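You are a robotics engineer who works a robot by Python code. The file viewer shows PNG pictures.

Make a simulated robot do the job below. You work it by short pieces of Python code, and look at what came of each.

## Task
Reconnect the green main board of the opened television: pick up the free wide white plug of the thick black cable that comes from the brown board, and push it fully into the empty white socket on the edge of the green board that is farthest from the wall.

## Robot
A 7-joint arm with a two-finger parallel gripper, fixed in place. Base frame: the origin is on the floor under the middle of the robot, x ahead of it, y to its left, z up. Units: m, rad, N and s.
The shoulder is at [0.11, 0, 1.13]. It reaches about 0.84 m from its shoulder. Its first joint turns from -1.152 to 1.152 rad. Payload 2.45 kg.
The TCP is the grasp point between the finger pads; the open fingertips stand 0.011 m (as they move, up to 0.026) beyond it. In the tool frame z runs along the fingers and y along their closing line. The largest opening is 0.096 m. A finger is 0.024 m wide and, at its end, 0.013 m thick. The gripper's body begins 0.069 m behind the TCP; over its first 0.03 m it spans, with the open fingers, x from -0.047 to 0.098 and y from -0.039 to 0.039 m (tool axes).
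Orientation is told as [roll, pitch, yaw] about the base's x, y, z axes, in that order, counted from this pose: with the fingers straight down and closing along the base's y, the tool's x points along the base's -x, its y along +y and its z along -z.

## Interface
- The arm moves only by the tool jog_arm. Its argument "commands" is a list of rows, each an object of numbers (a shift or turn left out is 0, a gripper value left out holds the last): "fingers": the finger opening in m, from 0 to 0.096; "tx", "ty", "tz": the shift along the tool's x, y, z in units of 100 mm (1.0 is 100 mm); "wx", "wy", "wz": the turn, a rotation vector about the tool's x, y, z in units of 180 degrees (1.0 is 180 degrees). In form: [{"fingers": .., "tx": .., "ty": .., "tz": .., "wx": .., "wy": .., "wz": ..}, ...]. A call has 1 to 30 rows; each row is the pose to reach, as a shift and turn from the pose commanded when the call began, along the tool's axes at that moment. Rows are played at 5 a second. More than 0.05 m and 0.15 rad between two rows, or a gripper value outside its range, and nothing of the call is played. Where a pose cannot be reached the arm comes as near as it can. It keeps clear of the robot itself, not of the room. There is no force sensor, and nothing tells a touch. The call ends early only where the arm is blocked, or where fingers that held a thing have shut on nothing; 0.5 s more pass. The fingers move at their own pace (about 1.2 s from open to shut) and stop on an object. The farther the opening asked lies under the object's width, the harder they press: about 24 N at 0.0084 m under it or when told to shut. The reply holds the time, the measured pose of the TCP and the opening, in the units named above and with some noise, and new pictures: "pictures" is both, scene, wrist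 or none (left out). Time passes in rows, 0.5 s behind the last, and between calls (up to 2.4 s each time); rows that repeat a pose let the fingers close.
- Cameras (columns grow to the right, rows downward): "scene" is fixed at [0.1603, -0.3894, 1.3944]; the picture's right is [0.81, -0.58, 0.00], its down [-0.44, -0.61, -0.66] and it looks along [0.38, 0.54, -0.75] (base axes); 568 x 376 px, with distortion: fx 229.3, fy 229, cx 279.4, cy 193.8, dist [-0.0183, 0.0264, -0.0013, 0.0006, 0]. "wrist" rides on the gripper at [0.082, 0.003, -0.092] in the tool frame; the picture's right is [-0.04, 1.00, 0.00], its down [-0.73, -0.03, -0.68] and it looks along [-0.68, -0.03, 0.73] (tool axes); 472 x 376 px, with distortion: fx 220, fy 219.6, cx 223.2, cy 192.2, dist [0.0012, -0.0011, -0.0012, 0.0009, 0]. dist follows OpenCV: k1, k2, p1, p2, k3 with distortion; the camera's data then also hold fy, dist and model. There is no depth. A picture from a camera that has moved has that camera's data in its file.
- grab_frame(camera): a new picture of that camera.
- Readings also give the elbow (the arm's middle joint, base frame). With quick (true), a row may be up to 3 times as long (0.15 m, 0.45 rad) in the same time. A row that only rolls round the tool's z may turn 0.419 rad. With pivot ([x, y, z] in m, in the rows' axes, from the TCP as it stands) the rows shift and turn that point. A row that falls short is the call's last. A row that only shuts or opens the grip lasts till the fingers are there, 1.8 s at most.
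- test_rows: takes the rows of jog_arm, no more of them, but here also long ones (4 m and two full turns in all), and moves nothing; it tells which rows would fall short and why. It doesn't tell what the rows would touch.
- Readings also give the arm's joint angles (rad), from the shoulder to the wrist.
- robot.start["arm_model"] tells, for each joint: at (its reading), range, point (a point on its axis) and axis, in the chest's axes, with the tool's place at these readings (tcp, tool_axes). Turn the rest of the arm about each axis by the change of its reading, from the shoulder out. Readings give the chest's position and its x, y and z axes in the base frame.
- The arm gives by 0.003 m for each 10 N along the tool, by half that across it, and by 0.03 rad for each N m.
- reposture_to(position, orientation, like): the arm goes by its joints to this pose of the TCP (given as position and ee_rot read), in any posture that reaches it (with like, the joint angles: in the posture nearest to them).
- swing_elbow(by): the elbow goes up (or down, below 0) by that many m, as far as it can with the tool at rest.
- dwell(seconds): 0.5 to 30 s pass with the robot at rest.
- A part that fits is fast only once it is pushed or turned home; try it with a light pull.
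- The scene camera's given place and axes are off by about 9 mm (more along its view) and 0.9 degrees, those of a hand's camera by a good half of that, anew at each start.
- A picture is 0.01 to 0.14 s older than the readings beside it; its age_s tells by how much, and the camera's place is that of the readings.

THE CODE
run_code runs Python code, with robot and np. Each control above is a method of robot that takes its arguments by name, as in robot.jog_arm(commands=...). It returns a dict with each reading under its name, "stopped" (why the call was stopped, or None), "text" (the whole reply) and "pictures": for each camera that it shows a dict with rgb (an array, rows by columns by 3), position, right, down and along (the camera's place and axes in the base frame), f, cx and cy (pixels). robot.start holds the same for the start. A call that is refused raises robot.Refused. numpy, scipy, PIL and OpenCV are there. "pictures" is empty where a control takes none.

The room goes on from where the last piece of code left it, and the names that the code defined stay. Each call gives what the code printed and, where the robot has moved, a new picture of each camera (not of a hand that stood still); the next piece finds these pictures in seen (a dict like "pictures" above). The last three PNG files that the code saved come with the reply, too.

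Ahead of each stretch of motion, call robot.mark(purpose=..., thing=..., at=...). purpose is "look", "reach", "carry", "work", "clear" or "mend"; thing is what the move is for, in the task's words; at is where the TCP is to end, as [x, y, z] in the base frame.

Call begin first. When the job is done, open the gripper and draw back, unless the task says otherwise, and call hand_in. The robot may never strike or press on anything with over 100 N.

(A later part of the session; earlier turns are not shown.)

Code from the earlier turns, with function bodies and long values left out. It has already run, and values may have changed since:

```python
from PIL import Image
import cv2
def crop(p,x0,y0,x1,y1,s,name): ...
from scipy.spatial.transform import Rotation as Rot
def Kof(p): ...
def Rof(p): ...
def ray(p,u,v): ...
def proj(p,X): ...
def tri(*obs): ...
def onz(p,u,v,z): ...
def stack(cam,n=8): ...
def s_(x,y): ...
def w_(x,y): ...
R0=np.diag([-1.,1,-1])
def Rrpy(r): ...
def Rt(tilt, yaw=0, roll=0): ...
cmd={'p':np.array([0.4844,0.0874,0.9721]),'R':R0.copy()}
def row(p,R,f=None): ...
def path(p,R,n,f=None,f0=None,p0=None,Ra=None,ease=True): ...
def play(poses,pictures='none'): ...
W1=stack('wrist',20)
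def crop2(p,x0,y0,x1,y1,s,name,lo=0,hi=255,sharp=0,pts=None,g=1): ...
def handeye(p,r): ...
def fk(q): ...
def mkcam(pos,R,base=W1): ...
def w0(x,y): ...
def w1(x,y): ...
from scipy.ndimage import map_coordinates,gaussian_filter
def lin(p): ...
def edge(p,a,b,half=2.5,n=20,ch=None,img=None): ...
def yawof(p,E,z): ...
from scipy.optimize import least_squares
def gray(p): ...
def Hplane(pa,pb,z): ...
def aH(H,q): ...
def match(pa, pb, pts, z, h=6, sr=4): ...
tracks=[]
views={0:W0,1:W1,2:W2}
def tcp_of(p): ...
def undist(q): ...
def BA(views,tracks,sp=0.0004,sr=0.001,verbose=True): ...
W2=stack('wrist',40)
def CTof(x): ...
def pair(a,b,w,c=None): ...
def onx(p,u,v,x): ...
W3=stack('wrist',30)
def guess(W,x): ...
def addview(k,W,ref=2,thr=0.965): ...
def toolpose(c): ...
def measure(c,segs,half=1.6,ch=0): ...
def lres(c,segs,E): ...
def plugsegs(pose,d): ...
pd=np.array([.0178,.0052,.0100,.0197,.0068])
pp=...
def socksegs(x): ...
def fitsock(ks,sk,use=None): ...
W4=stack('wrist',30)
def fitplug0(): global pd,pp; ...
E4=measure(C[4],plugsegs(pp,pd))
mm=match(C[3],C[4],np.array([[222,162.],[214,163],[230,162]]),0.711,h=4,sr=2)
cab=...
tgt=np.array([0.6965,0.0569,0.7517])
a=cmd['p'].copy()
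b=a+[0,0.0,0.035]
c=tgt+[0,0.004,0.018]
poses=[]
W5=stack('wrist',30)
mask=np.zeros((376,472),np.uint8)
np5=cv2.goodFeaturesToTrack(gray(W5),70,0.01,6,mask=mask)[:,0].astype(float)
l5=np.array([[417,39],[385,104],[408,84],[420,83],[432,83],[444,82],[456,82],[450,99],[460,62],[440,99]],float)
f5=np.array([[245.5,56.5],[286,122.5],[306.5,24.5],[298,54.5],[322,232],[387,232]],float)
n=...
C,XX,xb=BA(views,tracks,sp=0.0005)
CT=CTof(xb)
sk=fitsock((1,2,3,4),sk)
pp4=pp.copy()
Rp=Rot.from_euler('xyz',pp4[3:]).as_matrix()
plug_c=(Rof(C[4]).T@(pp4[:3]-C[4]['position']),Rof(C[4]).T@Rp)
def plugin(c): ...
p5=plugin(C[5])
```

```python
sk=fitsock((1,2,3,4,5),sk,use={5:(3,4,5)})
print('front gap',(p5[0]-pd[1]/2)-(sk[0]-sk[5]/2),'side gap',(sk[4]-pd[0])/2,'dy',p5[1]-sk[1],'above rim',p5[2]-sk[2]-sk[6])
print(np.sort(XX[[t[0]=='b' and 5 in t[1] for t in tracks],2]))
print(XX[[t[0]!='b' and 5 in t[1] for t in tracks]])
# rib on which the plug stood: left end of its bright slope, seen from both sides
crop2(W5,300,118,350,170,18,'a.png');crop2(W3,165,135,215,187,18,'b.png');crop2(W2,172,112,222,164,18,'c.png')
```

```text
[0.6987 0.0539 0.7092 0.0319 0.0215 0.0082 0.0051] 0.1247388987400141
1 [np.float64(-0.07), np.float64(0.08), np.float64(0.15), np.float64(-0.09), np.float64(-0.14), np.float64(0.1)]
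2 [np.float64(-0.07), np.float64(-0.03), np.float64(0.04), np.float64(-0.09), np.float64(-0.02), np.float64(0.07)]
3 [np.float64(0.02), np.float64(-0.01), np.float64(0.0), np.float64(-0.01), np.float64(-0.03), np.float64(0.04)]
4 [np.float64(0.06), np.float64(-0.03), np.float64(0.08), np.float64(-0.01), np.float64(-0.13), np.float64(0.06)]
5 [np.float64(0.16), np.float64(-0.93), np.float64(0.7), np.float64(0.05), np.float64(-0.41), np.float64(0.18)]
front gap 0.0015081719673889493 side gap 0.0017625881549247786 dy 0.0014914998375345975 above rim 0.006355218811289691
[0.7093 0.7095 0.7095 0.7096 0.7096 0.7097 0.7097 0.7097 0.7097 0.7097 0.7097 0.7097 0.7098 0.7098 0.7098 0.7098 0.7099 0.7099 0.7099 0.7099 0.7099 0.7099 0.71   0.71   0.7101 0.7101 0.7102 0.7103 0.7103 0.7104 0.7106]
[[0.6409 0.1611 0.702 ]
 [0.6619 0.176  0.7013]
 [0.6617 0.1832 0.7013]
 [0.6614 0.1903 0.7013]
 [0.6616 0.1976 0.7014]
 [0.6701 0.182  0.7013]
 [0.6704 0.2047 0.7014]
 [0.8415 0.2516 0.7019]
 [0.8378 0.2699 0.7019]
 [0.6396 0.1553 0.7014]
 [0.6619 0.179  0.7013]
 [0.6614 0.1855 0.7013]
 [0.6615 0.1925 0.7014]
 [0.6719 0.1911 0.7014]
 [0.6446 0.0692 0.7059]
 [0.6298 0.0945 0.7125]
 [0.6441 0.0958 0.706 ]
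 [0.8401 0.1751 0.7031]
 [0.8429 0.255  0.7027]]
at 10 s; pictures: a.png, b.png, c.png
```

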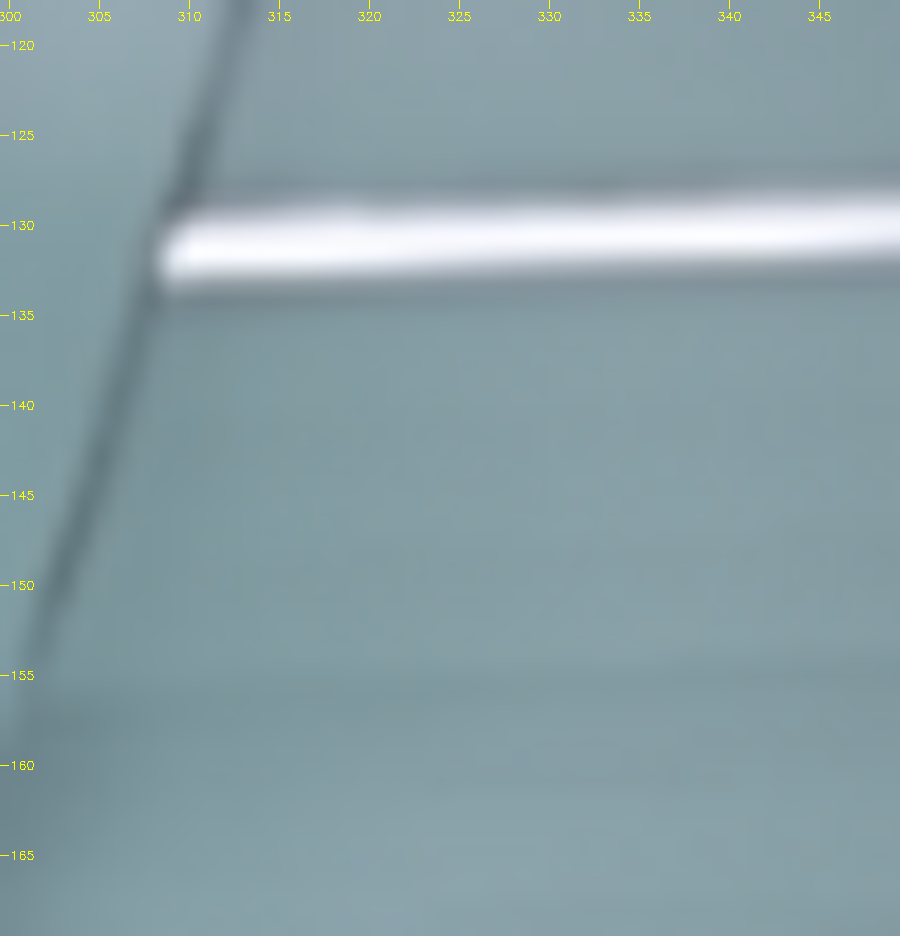

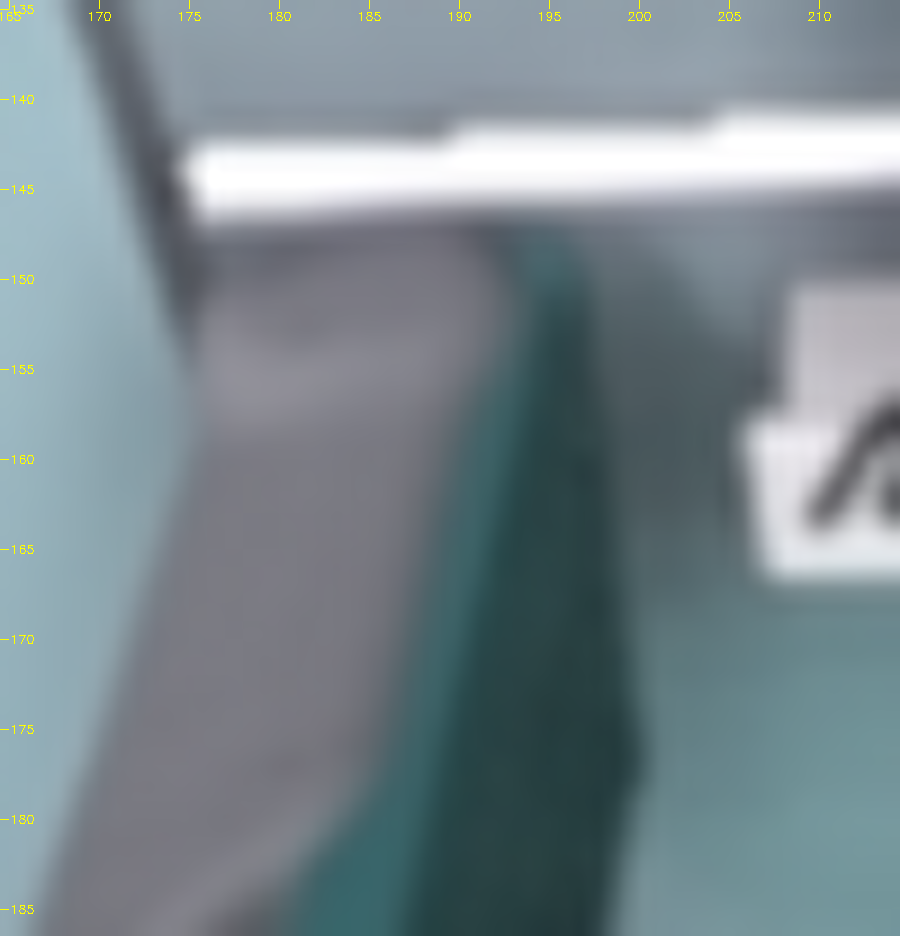

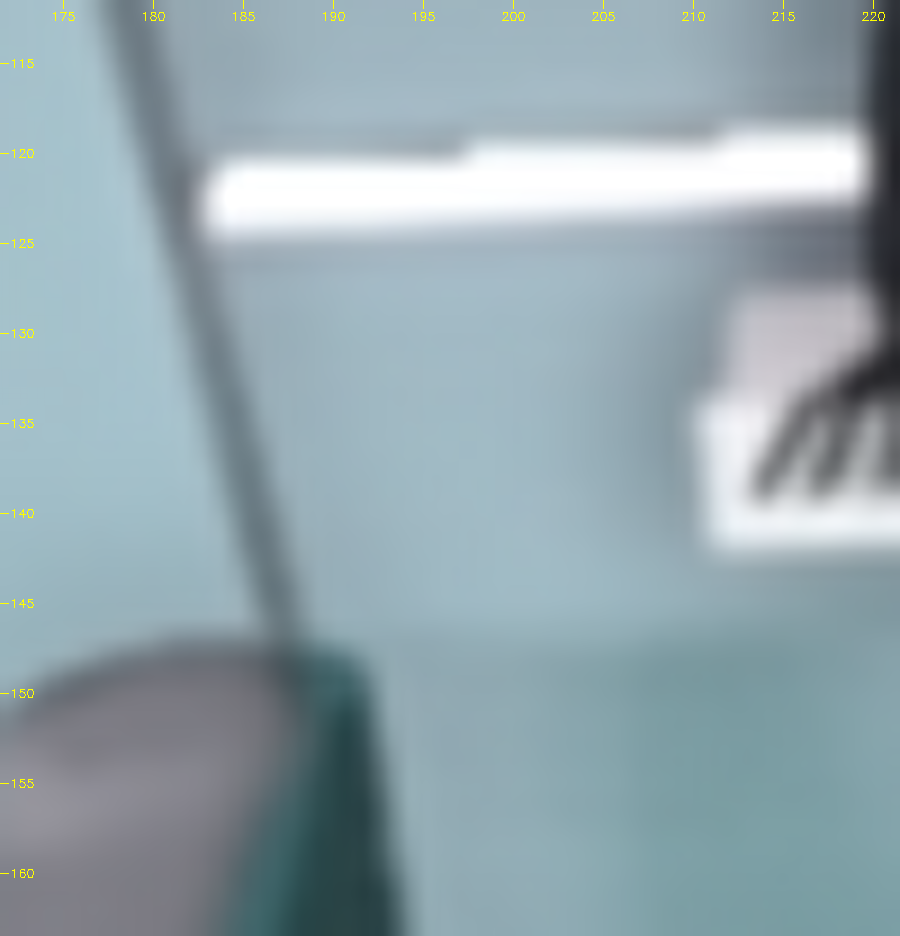

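```python
print(tri((C[5],308.2,133.3),(C[3],175.4,146.5),(C[2],182.9,124.5)))
robot.mark(purpose='carry',thing='white plug to the empty white socket of the green board',at=[0.695,0.056,0.7465])
r=play(path(cmd['p']+[0.0002,-0.0015,-0.0054],Rt(9,1.9),3))
W6=stack('wrist',30)
# localisation against view 5
mask=np.zeros((376,472),np.uint8)
cv2.fillPoly(mask,[np.array([[12,148],[170,143],[168,152],[128,156],[128,190],[145,210],[60,208]])],255)
cv2.fillPoly(mask,[np.array([[215,178],[229,178],[230,208],[213,208]])],255)
L5=cv2.goodFeaturesToTrack(gray(W5),90,0.01,5,mask=mask)[:,0].astype(float)
ex=np.array([[417,39],[385,104],[408,84],[420,83],[432,83],[444,82],[450,99],[460,62],[245.5,56.5],[286,122.5],[306.5,24.5],[298,54.5],[322,232],[387,232]])
Lz=np.r_[np.full(len(L5),.7099),[.7014]*8,.7059,.705,.7125,.706,.7031,.7027];L5=np.vstack([L5,ex])
LX=np.array([onz(C[5],*u,z) for u,z in zip(L5,Lz)])
def locate(W):
    G=guess(W,xb);m=match(C[5],G,L5,Lz,h=5,sr=4);ok=m[:,2]>0.95
    def cam(x):return mkcam(G['position']+x[:3],Rot.from_rotvec(x[3:]).as_matrix()@Rof(G),W)
    s=least_squares(lambda x:(proj(cam(x),LX[ok])-m[ok,:2]).ravel(),np.zeros(6),loss='soft_l1',f_scale=.1,x_scale=1e-3)
    c=cam(s.x);p=plugin(c)
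    print('n',ok.sum(),'res',np.median(np.abs(s.fun)).round(3),'plug-socket mm',(p[:3]-sk[:3])*1000,'rot',p[3:]-[0,0,sk[3]],'tcp-cmd mm',(toolpose(c)[0]-cmd['p'])*1000)
    print('plug edges',[float(round(np.median(e),2)) for e in lres(c,plugsegs(p,pd),measure(c,plugsegs(p,pd)))])
    crop2(W,195,132,245,174,24,'a.png',pts=[(proj(c,s_),(255,0,0)) for s_ in plugsegs(p,pd)]+[(proj(c,s_),(0,0,255)) for s_ in socksegs(sk)])
    crop2(W,185,125,260,185,14,'b.png',sharp=.7)
    return c
c6=locate(W6)
```

```text
(array([0.6965, 0.1175, 0.7005]), [np.float64(0.00022081507997371837), np.float64(0.00018901011071445795), np.float64(7.423574046501683e-05)])
cmd [0.6967 0.0554 0.7463] [-0.     -0.1571  0.0332]
None time: 10.4
position: [0.6954, 0.0555, 0.747]
ee_rot: [-0.002, -0.158, 0.034]
opening: 0.0197
joint angles: [-0.11, 1.422, -0.026, 0.929, 0.019, 0.632, 0.061]

n 88 res 0.058 plug-socket mm [ 0.1289 -0.3075  6.209 ] rot [-0.0038 -0.0006  0.0053] tcp-cmd mm [-2.1047  0.268   0.5495]
plug edges [-0.37, -0.86, -0.4, -0.03, -0.48, 0.31, 0.04]
at 10 s; pictures: scene, wrist, a.png, b.png
```

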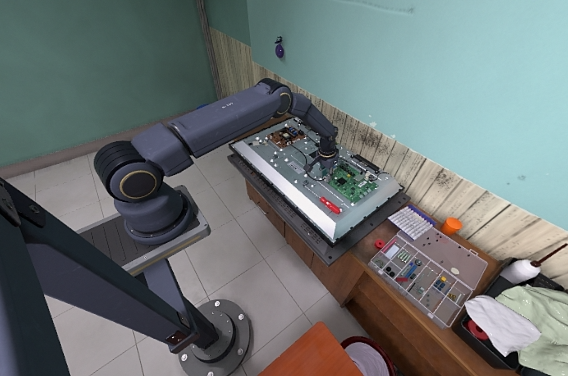

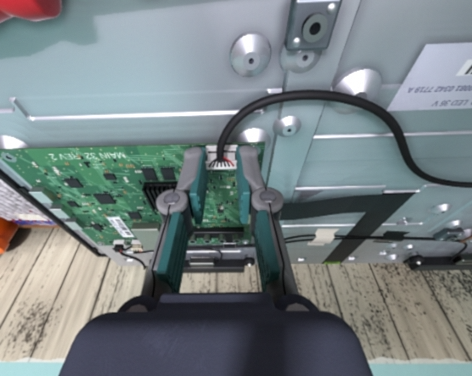

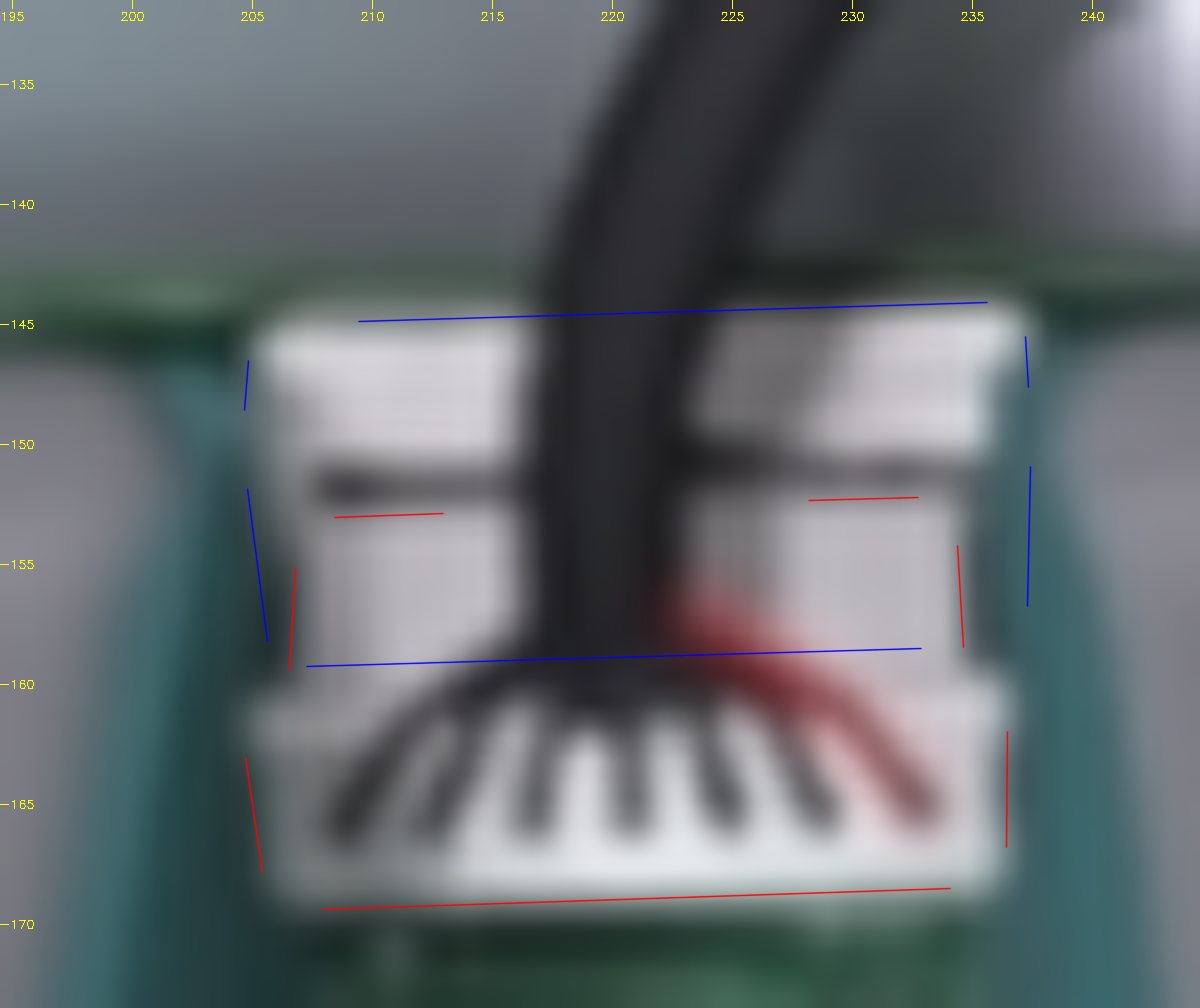

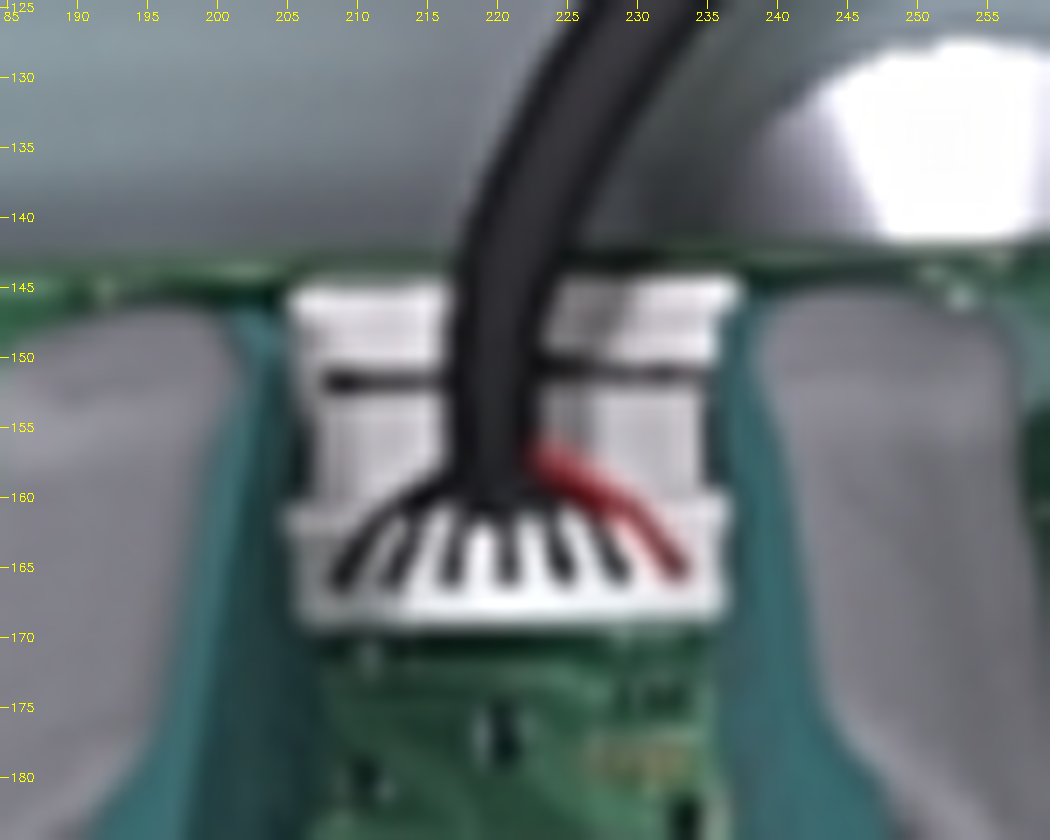

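```python
robot.mark(purpose='work',thing='push the white plug into the white socket',at=[0.695,0.056,0.741])
a=cmd['p'].copy()
r=play([(a+[0.0002,0.00025,-0.0008],Rt(9,1.8),None),(a+[0.0002,0.00025,-0.002],Rt(9,1.8),None),(a+[0.0002,0.00025,-0.0034],Rt(9,1.8),None),(a+[0.0002,0.00025,-0.0045],Rt(9,1.8),None)])
W7=stack('wrist',30);c7=locate(W7)
```

```text
cmd [0.6969 0.0556 0.7418] [ 0.     -0.1571  0.0314]
None time: 11.3
position: [0.6953, 0.0552, 0.7444]
ee_rot: [-0.002, -0.157, 0.034]
opening: 0.0197
joint angles: [-0.11, 1.433, -0.024, 0.918, 0.019, 0.635, 0.061]

n 89 res 0.064 plug-socket mm [0.3273 0.0741 3.3458] rot [-0.0031 -0.0003  0.0052] tcp-cmd mm [-2.0964  0.3781  2.189 ]
plug edges [-0.31, 0.51, -0.14, -1.05, -0.5, 0.29, 0.08]
at 11 s; pictures: scene, wrist, a.png, b.png
```

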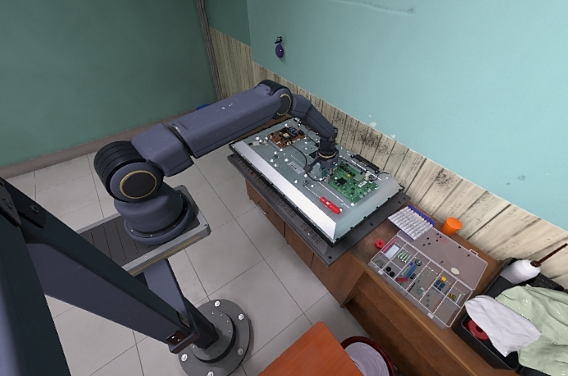

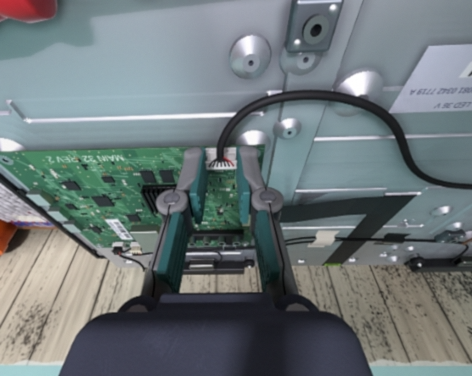

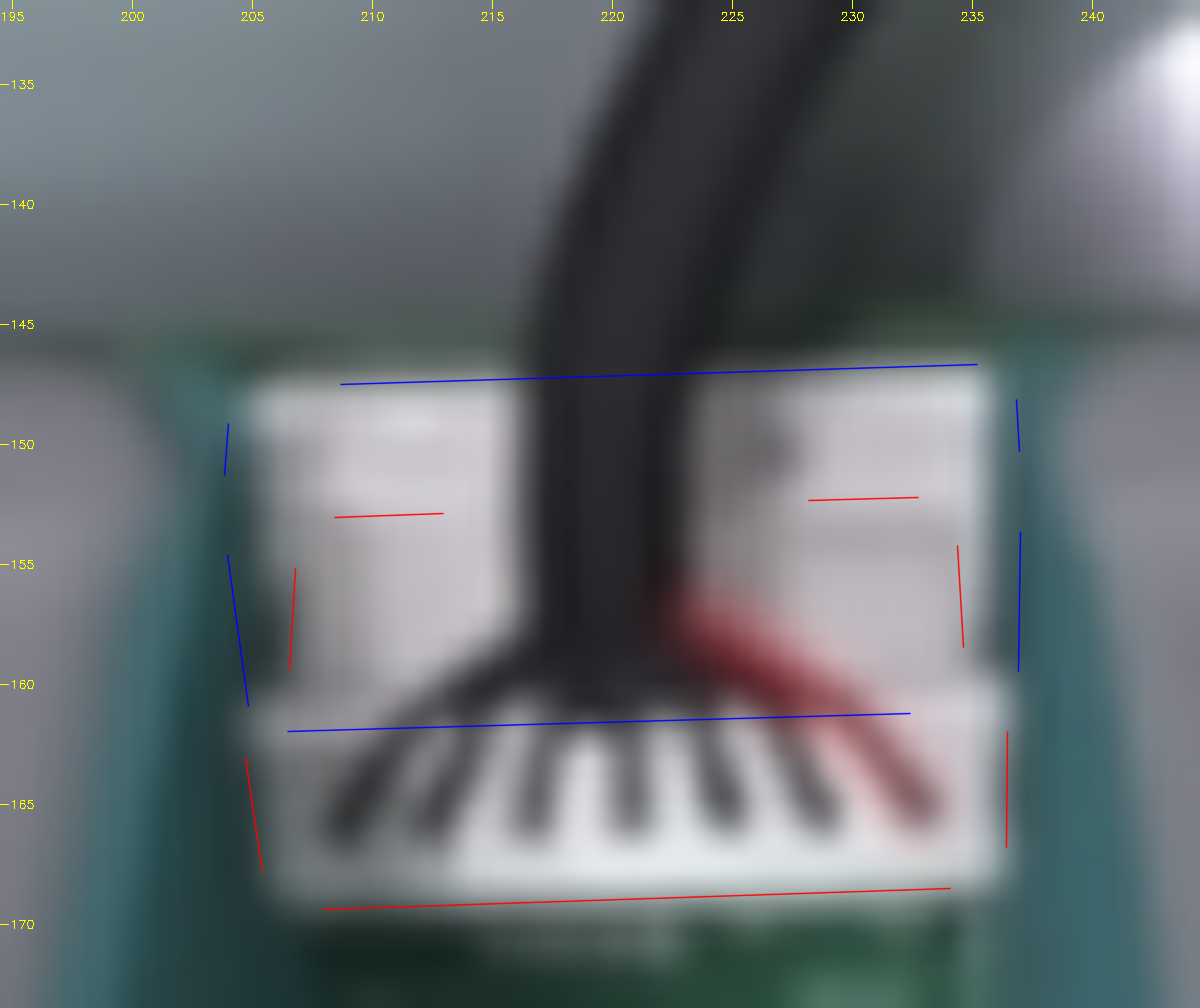

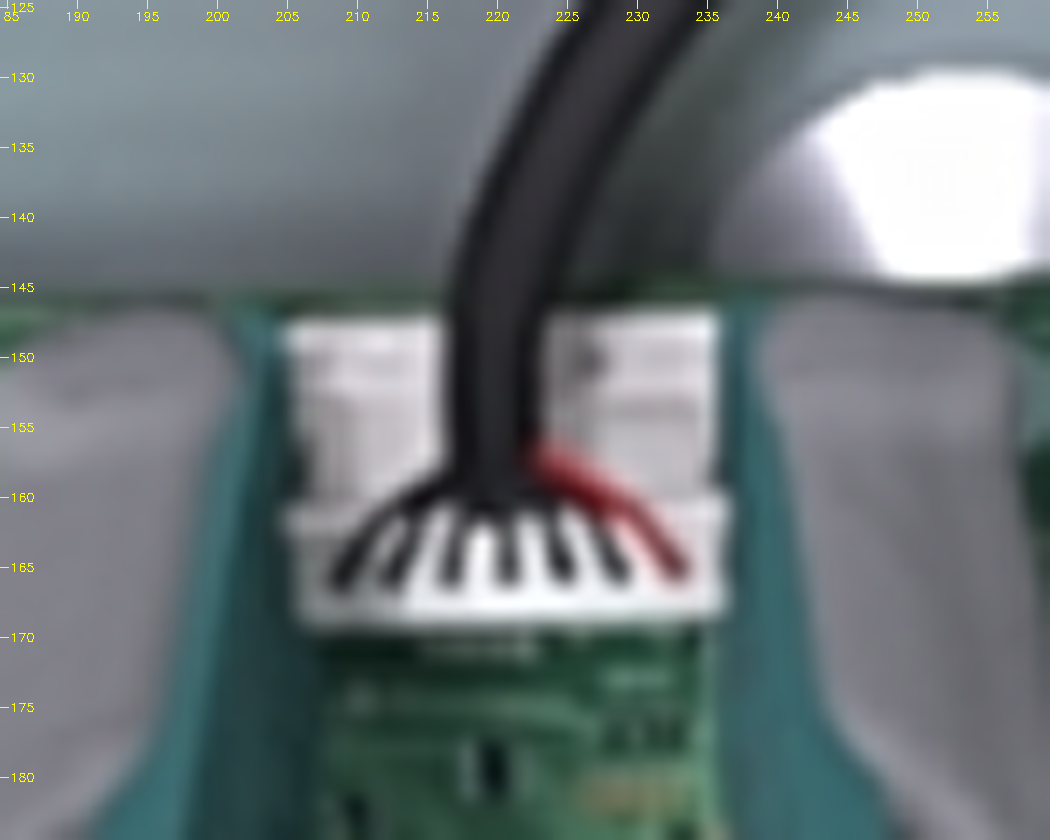

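```python
robot.mark(purpose='work',thing='push the white plug fully into the white socket',at=[0.695,0.056,0.741])
r=play(path(cmd['p']+[0.0,0,-0.0045],Rt(9,1.8),4,ease=False))
W8=stack('wrist',30);c8=locate(W8)
```

```text
cmd [0.6969 0.0556 0.7373] [ 0.     -0.1571  0.0314]
None time: 12.3
position: [0.6956, 0.0555, 0.7439]
ee_rot: [-0.003, -0.155, 0.034]
opening: 0.0197
joint angles: [-0.11, 1.438, -0.026, 0.908, 0.019, 0.642, 0.063]

n 79 res 0.073 plug-socket mm [0.5136 0.0787 2.67  ] rot [-0.0042  0.0024  0.0045] tcp-cmd mm [-1.8258  0.4223  6.0217]
plug edges [0.6, 0.81, -0.26, -0.93, -0.33, -0.11, 0.01]
at 12 s; pictures: scene, wrist, a.png, b.png
```

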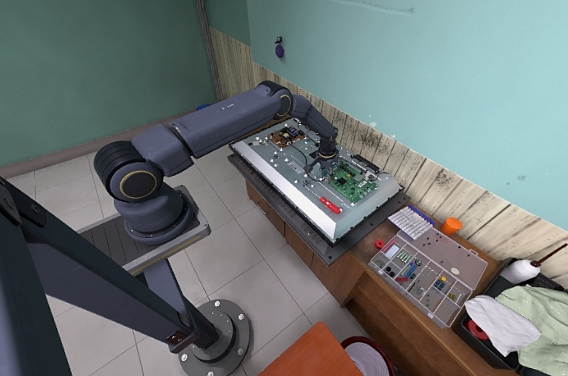

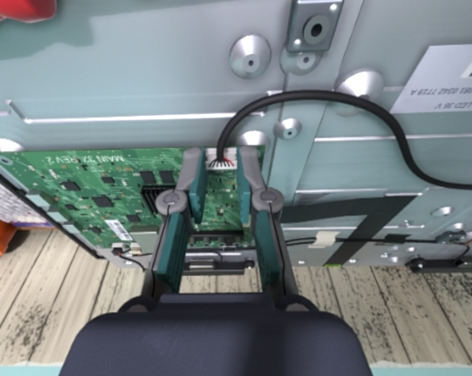

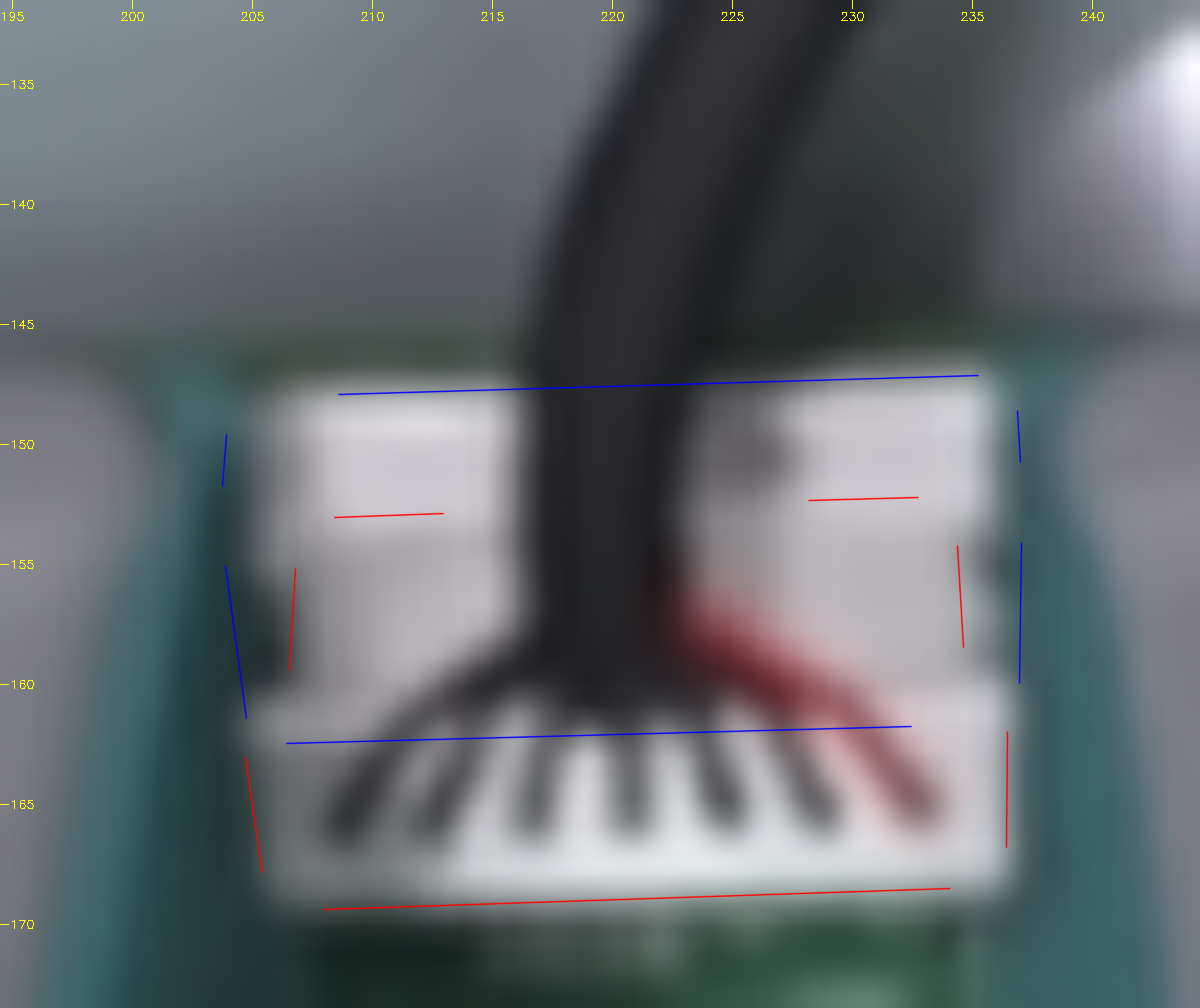

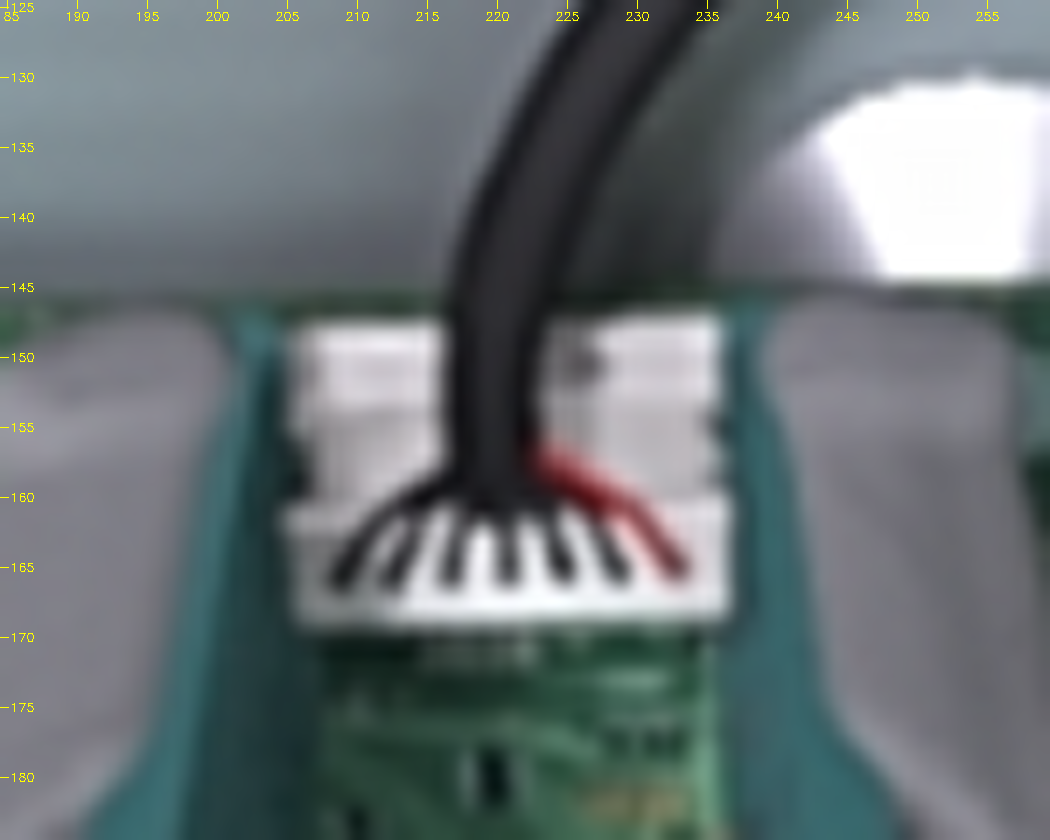

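```python
def twinsegs(x):
    p=x[:3];R=Rot.from_euler('z',sk[3]).as_matrix();w,d,h=sk[4:7];H=x[3];wf,df=pd[3],pd[4]
    L=[([-w/2,-d/2+.001,0],[-w/2,d/2-.001,0]),([-w/2+.002,-d/2,0],[w/2-.006,-d/2,0]),([-w/2,d/2,.0012],[-w/2,d/2,h-.0015]),
       ([-wf/2+.002,df/2,H],[wf/2-.002,df/2,H]),([wf/2,-df/2+.001,H],[wf/2,df/2-.001,H])]
    return [(p+R@a,p+R@b) for a,b in L]
for free in(False,True):
    tw=np.array([0.7265,0.340,0.7092,0.0112])
    a=onz(C[1],455,127,.7092);tw[:2]=a[:2]+[.0107,.0003]
    for it in range(4):
        Et=measure(C[1],twinsegs(tw),half=1.5,ch=2)
        s=least_squares(lambda x:np.r_[np.concatenate(lres(C[1],twinsegs(x),Et)),(x[2]-.7092)*(1 if free else 1e5)],tw,x_scale=1e-3);tw=s.x
    print(tw,[float(round(np.median(e),2)) for e in lres(C[1],twinsegs(tw),Et)])
    crop2(W1,430,120,472,162,22,'c%d.png'%free,g=.7,pts=[(proj(C[1],s_),(255,0,0)) for s_ in twinsegs(tw)])
def side(ps,x0,y0,x1,y1,s,name,hi=255):
    ims=[]
    for p in ps:crop2(p,x0,y0,x1,y1,s,'/tmp/t.jpg',hi=hi,sharp=.5);ims.append(np.array(Image.open('/tmp/t.jpg')))
    Image.fromarray(np.hstack(ims)).save(name)
side([W6,W8],150,135,290,260,5,'a.png',hi=200)
```

```text
[0.728  0.3414 0.7092 0.0117] [-0.02, 0.02, 0.0, 0.07, 0.05]
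[0.7272 0.3403 0.7101 0.0116] [-0.02, 0.02, 0.04, 0.06, 0.01]
at 12 s; pictures: c0.png, c1.png, a.png
```

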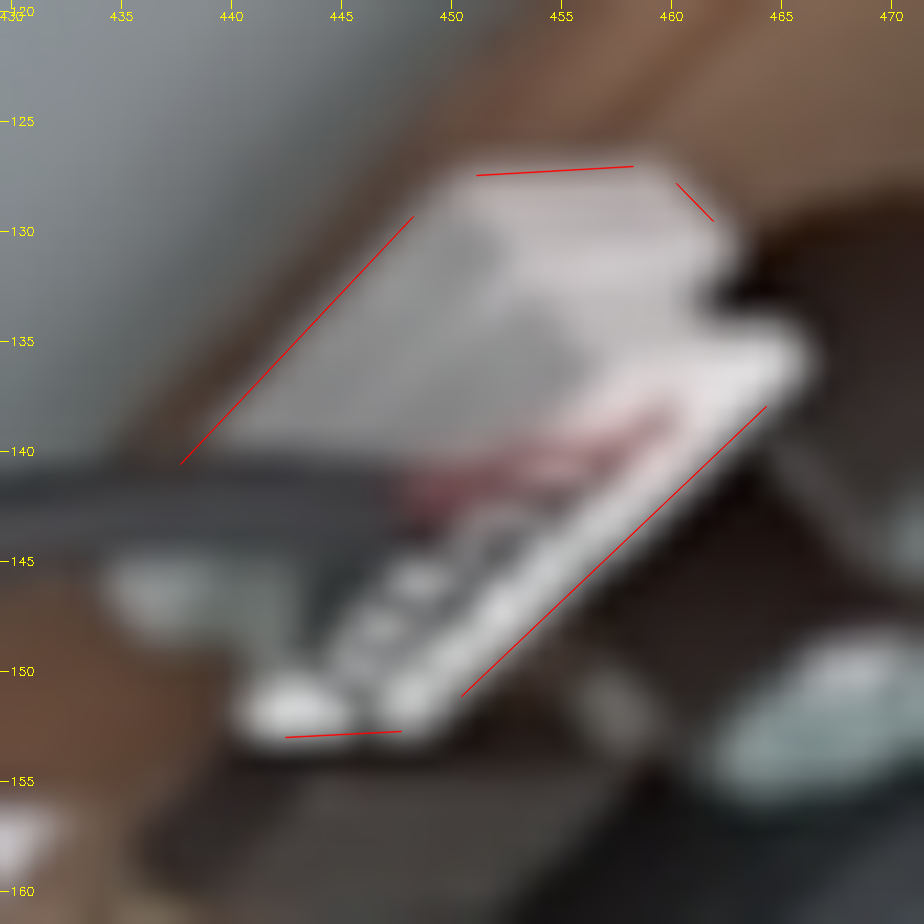

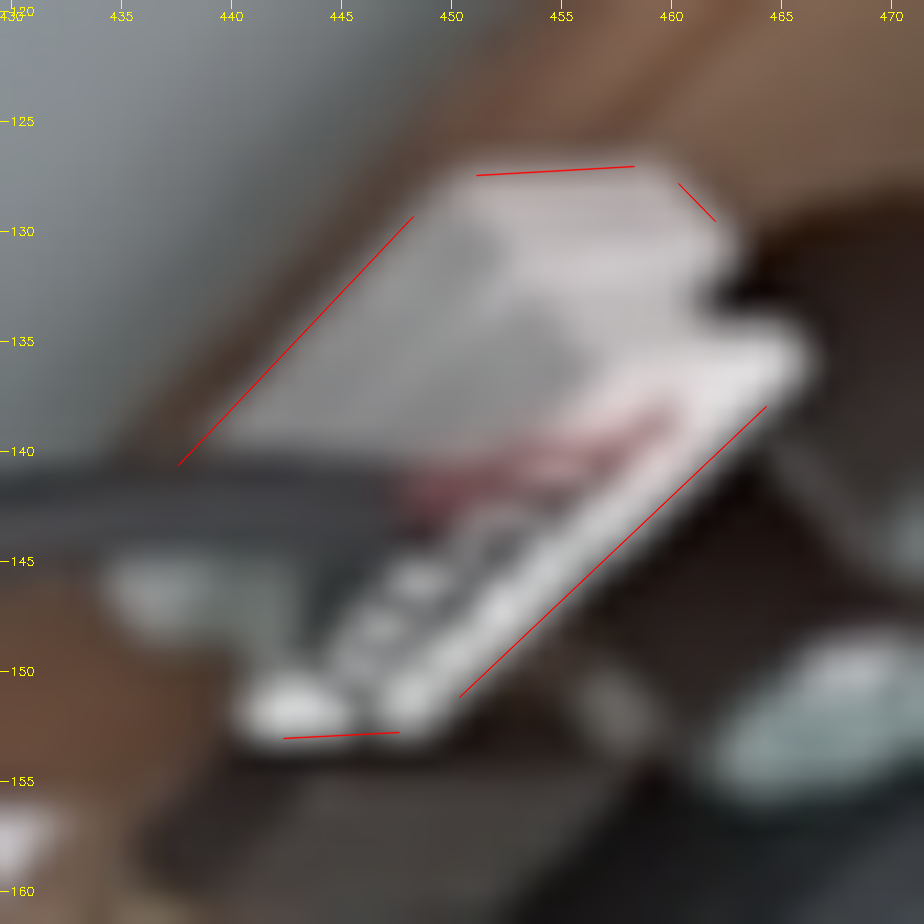

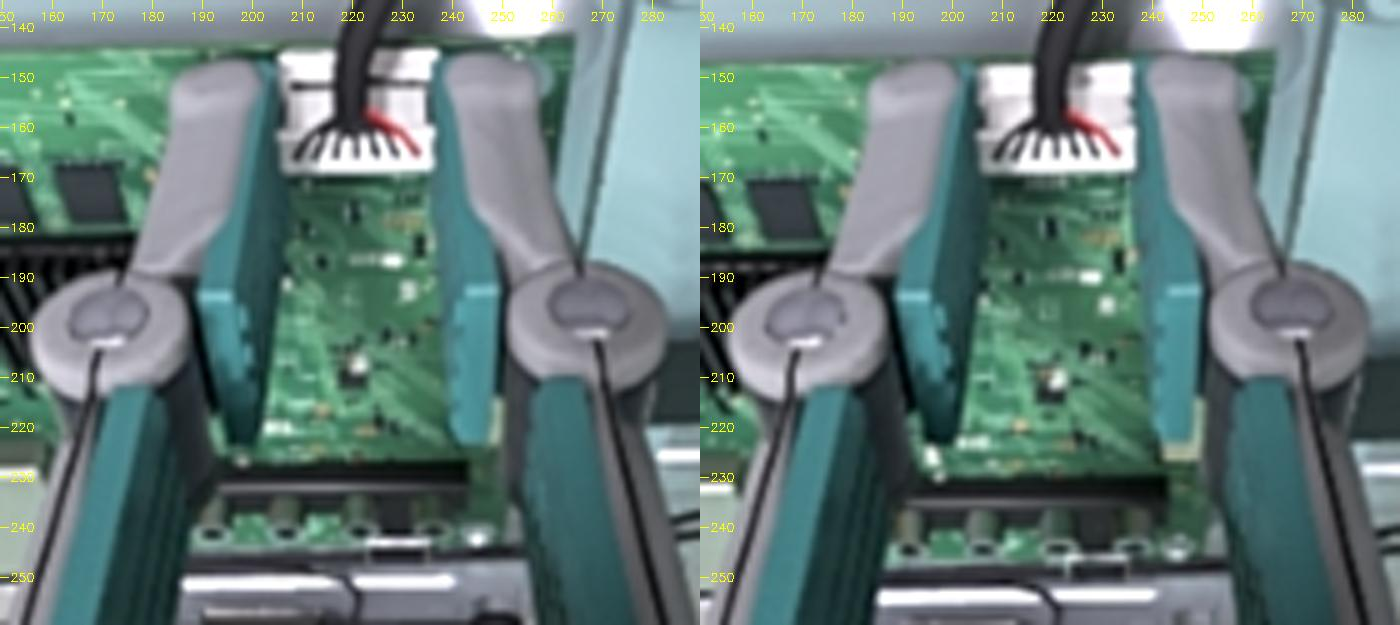

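```python
def shift(pa,pb,box,ch=None):
    x0,y0,x1,y1=box;yy,xx=np.mgrid[y0:y1,x0:x1]
    f=lambda p:gray(p) if ch is None else ch(p['rgb'].astype(float))
    A=f(pa)[y0:y1,x0:x1].ravel();B=f(pb);A=(A-A.mean())/A.std()
    def g(d):
        v=map_coordinates(B,[yy.ravel()+d[1],xx.ravel()+d[0]],order=3,output=float);return (v-v.mean())/v.std()-A
    s=least_squares(g,[.01,.01]);return s.x.round(2),round(1-np.mean(s.fun**2)/2,3)
for nm,bx in dict(Ltip=(194,149,204,160),Rtip=(237,148,247,159),Lbase=(187,188,200,198),Rbase=(238,187,252,197),Ljoint=(160,190,182,206),Rjoint=(256,189,278,205),plug=(211,159,232,169),body=(150,288,175,312)).items():
    print(nm,[shift(W6,w,bx) for w in(W4,W5,W7,W8)])
d=np.clip(128+3*(gray(W8)-gray(W7)),0,255).astype(np.uint8)
Image.fromarray(d[125:320,130:320]).resize((1140,1170),Image.BICUBIC).save('a.png')
p,R=toolpose(c8)
for u,v,x in[(220.6,147,.0105),(221.7,176,-.012)]:print((p+R@onx(CT,u,v,x)-sk[:3])*1000)
```

```text
Ltip [(array([-0.1 , -0.04]), np.float64(0.999)), (array([-0.01,  0.07]), np.float64(1.0)), (array([0.03, 0.02]), np.float64(1.0)), (array([-0.36, -0.02]), np.float64(0.998))]
Rtip [(array([0.1 , 0.44]), np.float64(0.994)), (array([0.04, 0.04]), np.float64(0.998)), (array([-0.05, -0.06]), np.float64(0.997)), (array([ 0.38, -0.08]), np.float64(0.997))]
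Lbase [(array([ 0. , -0.1]), np.float64(0.996)), (array([ 0.  , -0.03]), np.float64(0.999)), (array([0., 0.]), np.float64(1.0)), (array([-0.39, -0.07]), np.float64(0.995))]
Rbase [(array([ 0.15, -0.28]), np.float64(0.94)), (array([-0.  , -0.03]), np.float64(0.998)), (array([0.02, 0.  ]), np.float64(0.999)), (array([ 0.38, -0.05]), np.float64(0.984))]
Ljoint [(array([0.38, 0.51]), np.float64(-0.089)), (array([ 0.02, -0.03]), np.float64(0.993)), (array([-0.02,  0.01]), np.float64(0.994)), (array([-0.58,  0.03]), np.float64(0.986))]
Rjoint [(array([-0.28,  0.  ]), np.float64(0.887)), (array([ 0.04, -0.02]), np.float64(0.992)), (array([0.02, 0.01]), np.float64(0.999)), (array([ 0.49, -0.02]), np.float64(0.991))]
plug [(array([ 0.03, -0.02]), np.float64(0.99)), (array([-0., -0.]), np.float64(1.0)), (array([-0.  , -0.02]), np.float64(0.999)), (array([-0.01,  0.  ]), np.float64(0.998))]
body [(array([ 0.  , -0.23]), np.float64(0.989)), (array([ 0.02, -0.  ]), np.float64(0.997)), (array([ 0.01, -0.01]), np.float64(0.998)), (array([-0.07,  0.01]), np.float64(0.997))]
[-9.8112  0.1391  6.2777]
[12.3456  0.6043 10.2037]
at 12 s; pictures: a.png
```

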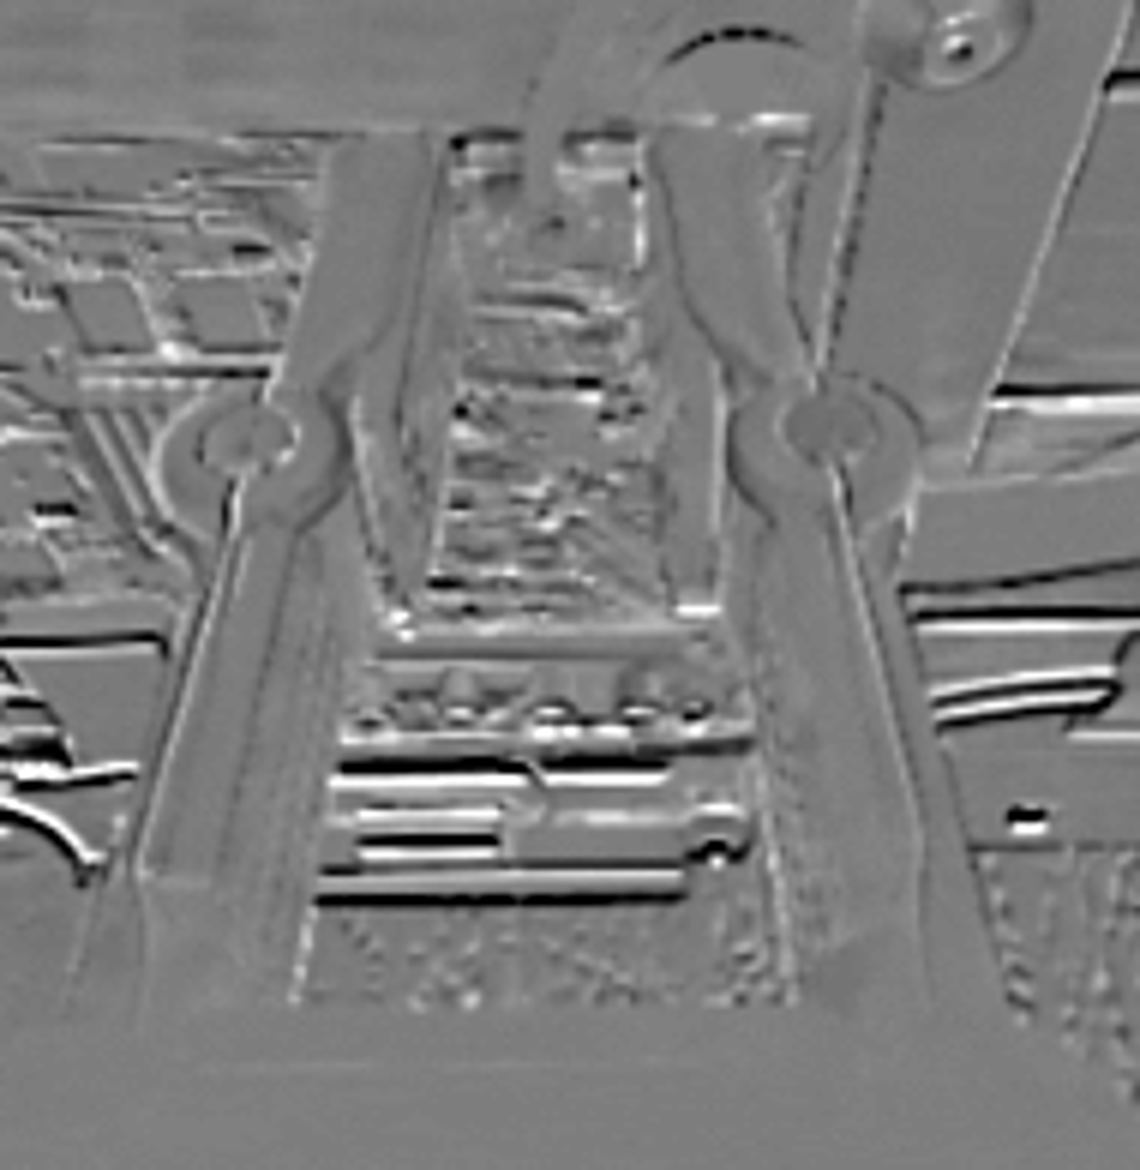

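```python
robot.mark(purpose='work',thing='push the white plug fully into the white socket',at=[0.695,0.056,0.742])
r=play(path(cmd['p']+[0.0,0,-0.003],Rt(9,1.8),3,ease=False))
W9=stack('wrist',30);c9=locate(W9)
for nm,bx in dict(Ltip=(194,149,204,160),Rtip=(237,148,247,159),plug=(211,159,232,169)).items():print(nm,shift(W6,W9,bx))
```

```text
cmd [0.6969 0.0556 0.7343] [ 0.     -0.1571  0.0314]
None time: 13.0
position: [0.6963, 0.0562, 0.7417]
ee_rot: [-0.003, -0.155, 0.034]
opening: 0.0206
joint angles: [-0.11, 1.442, -0.026, 0.902, 0.019, 0.642, 0.061]

n 82 res 0.06 plug-socket mm [0.8366 0.0616 1.6347] rot [-0.0041  0.0026  0.0051] tcp-cmd mm [-1.4967  0.3999  7.9875]
plug edges [0.61, 1.24, -0.52, -1.52, -0.28, -0.34, -0.41]
Ltip (array([-1.02,  0.03]), np.float64(0.999))
Rtip (array([ 1.05, -0.23]), np.float64(0.997))
plug (array([ 0.29, -0.8 ]), np.float64(0.932))
at 13 s; pictures: scene, wrist, a.png, b.png
```

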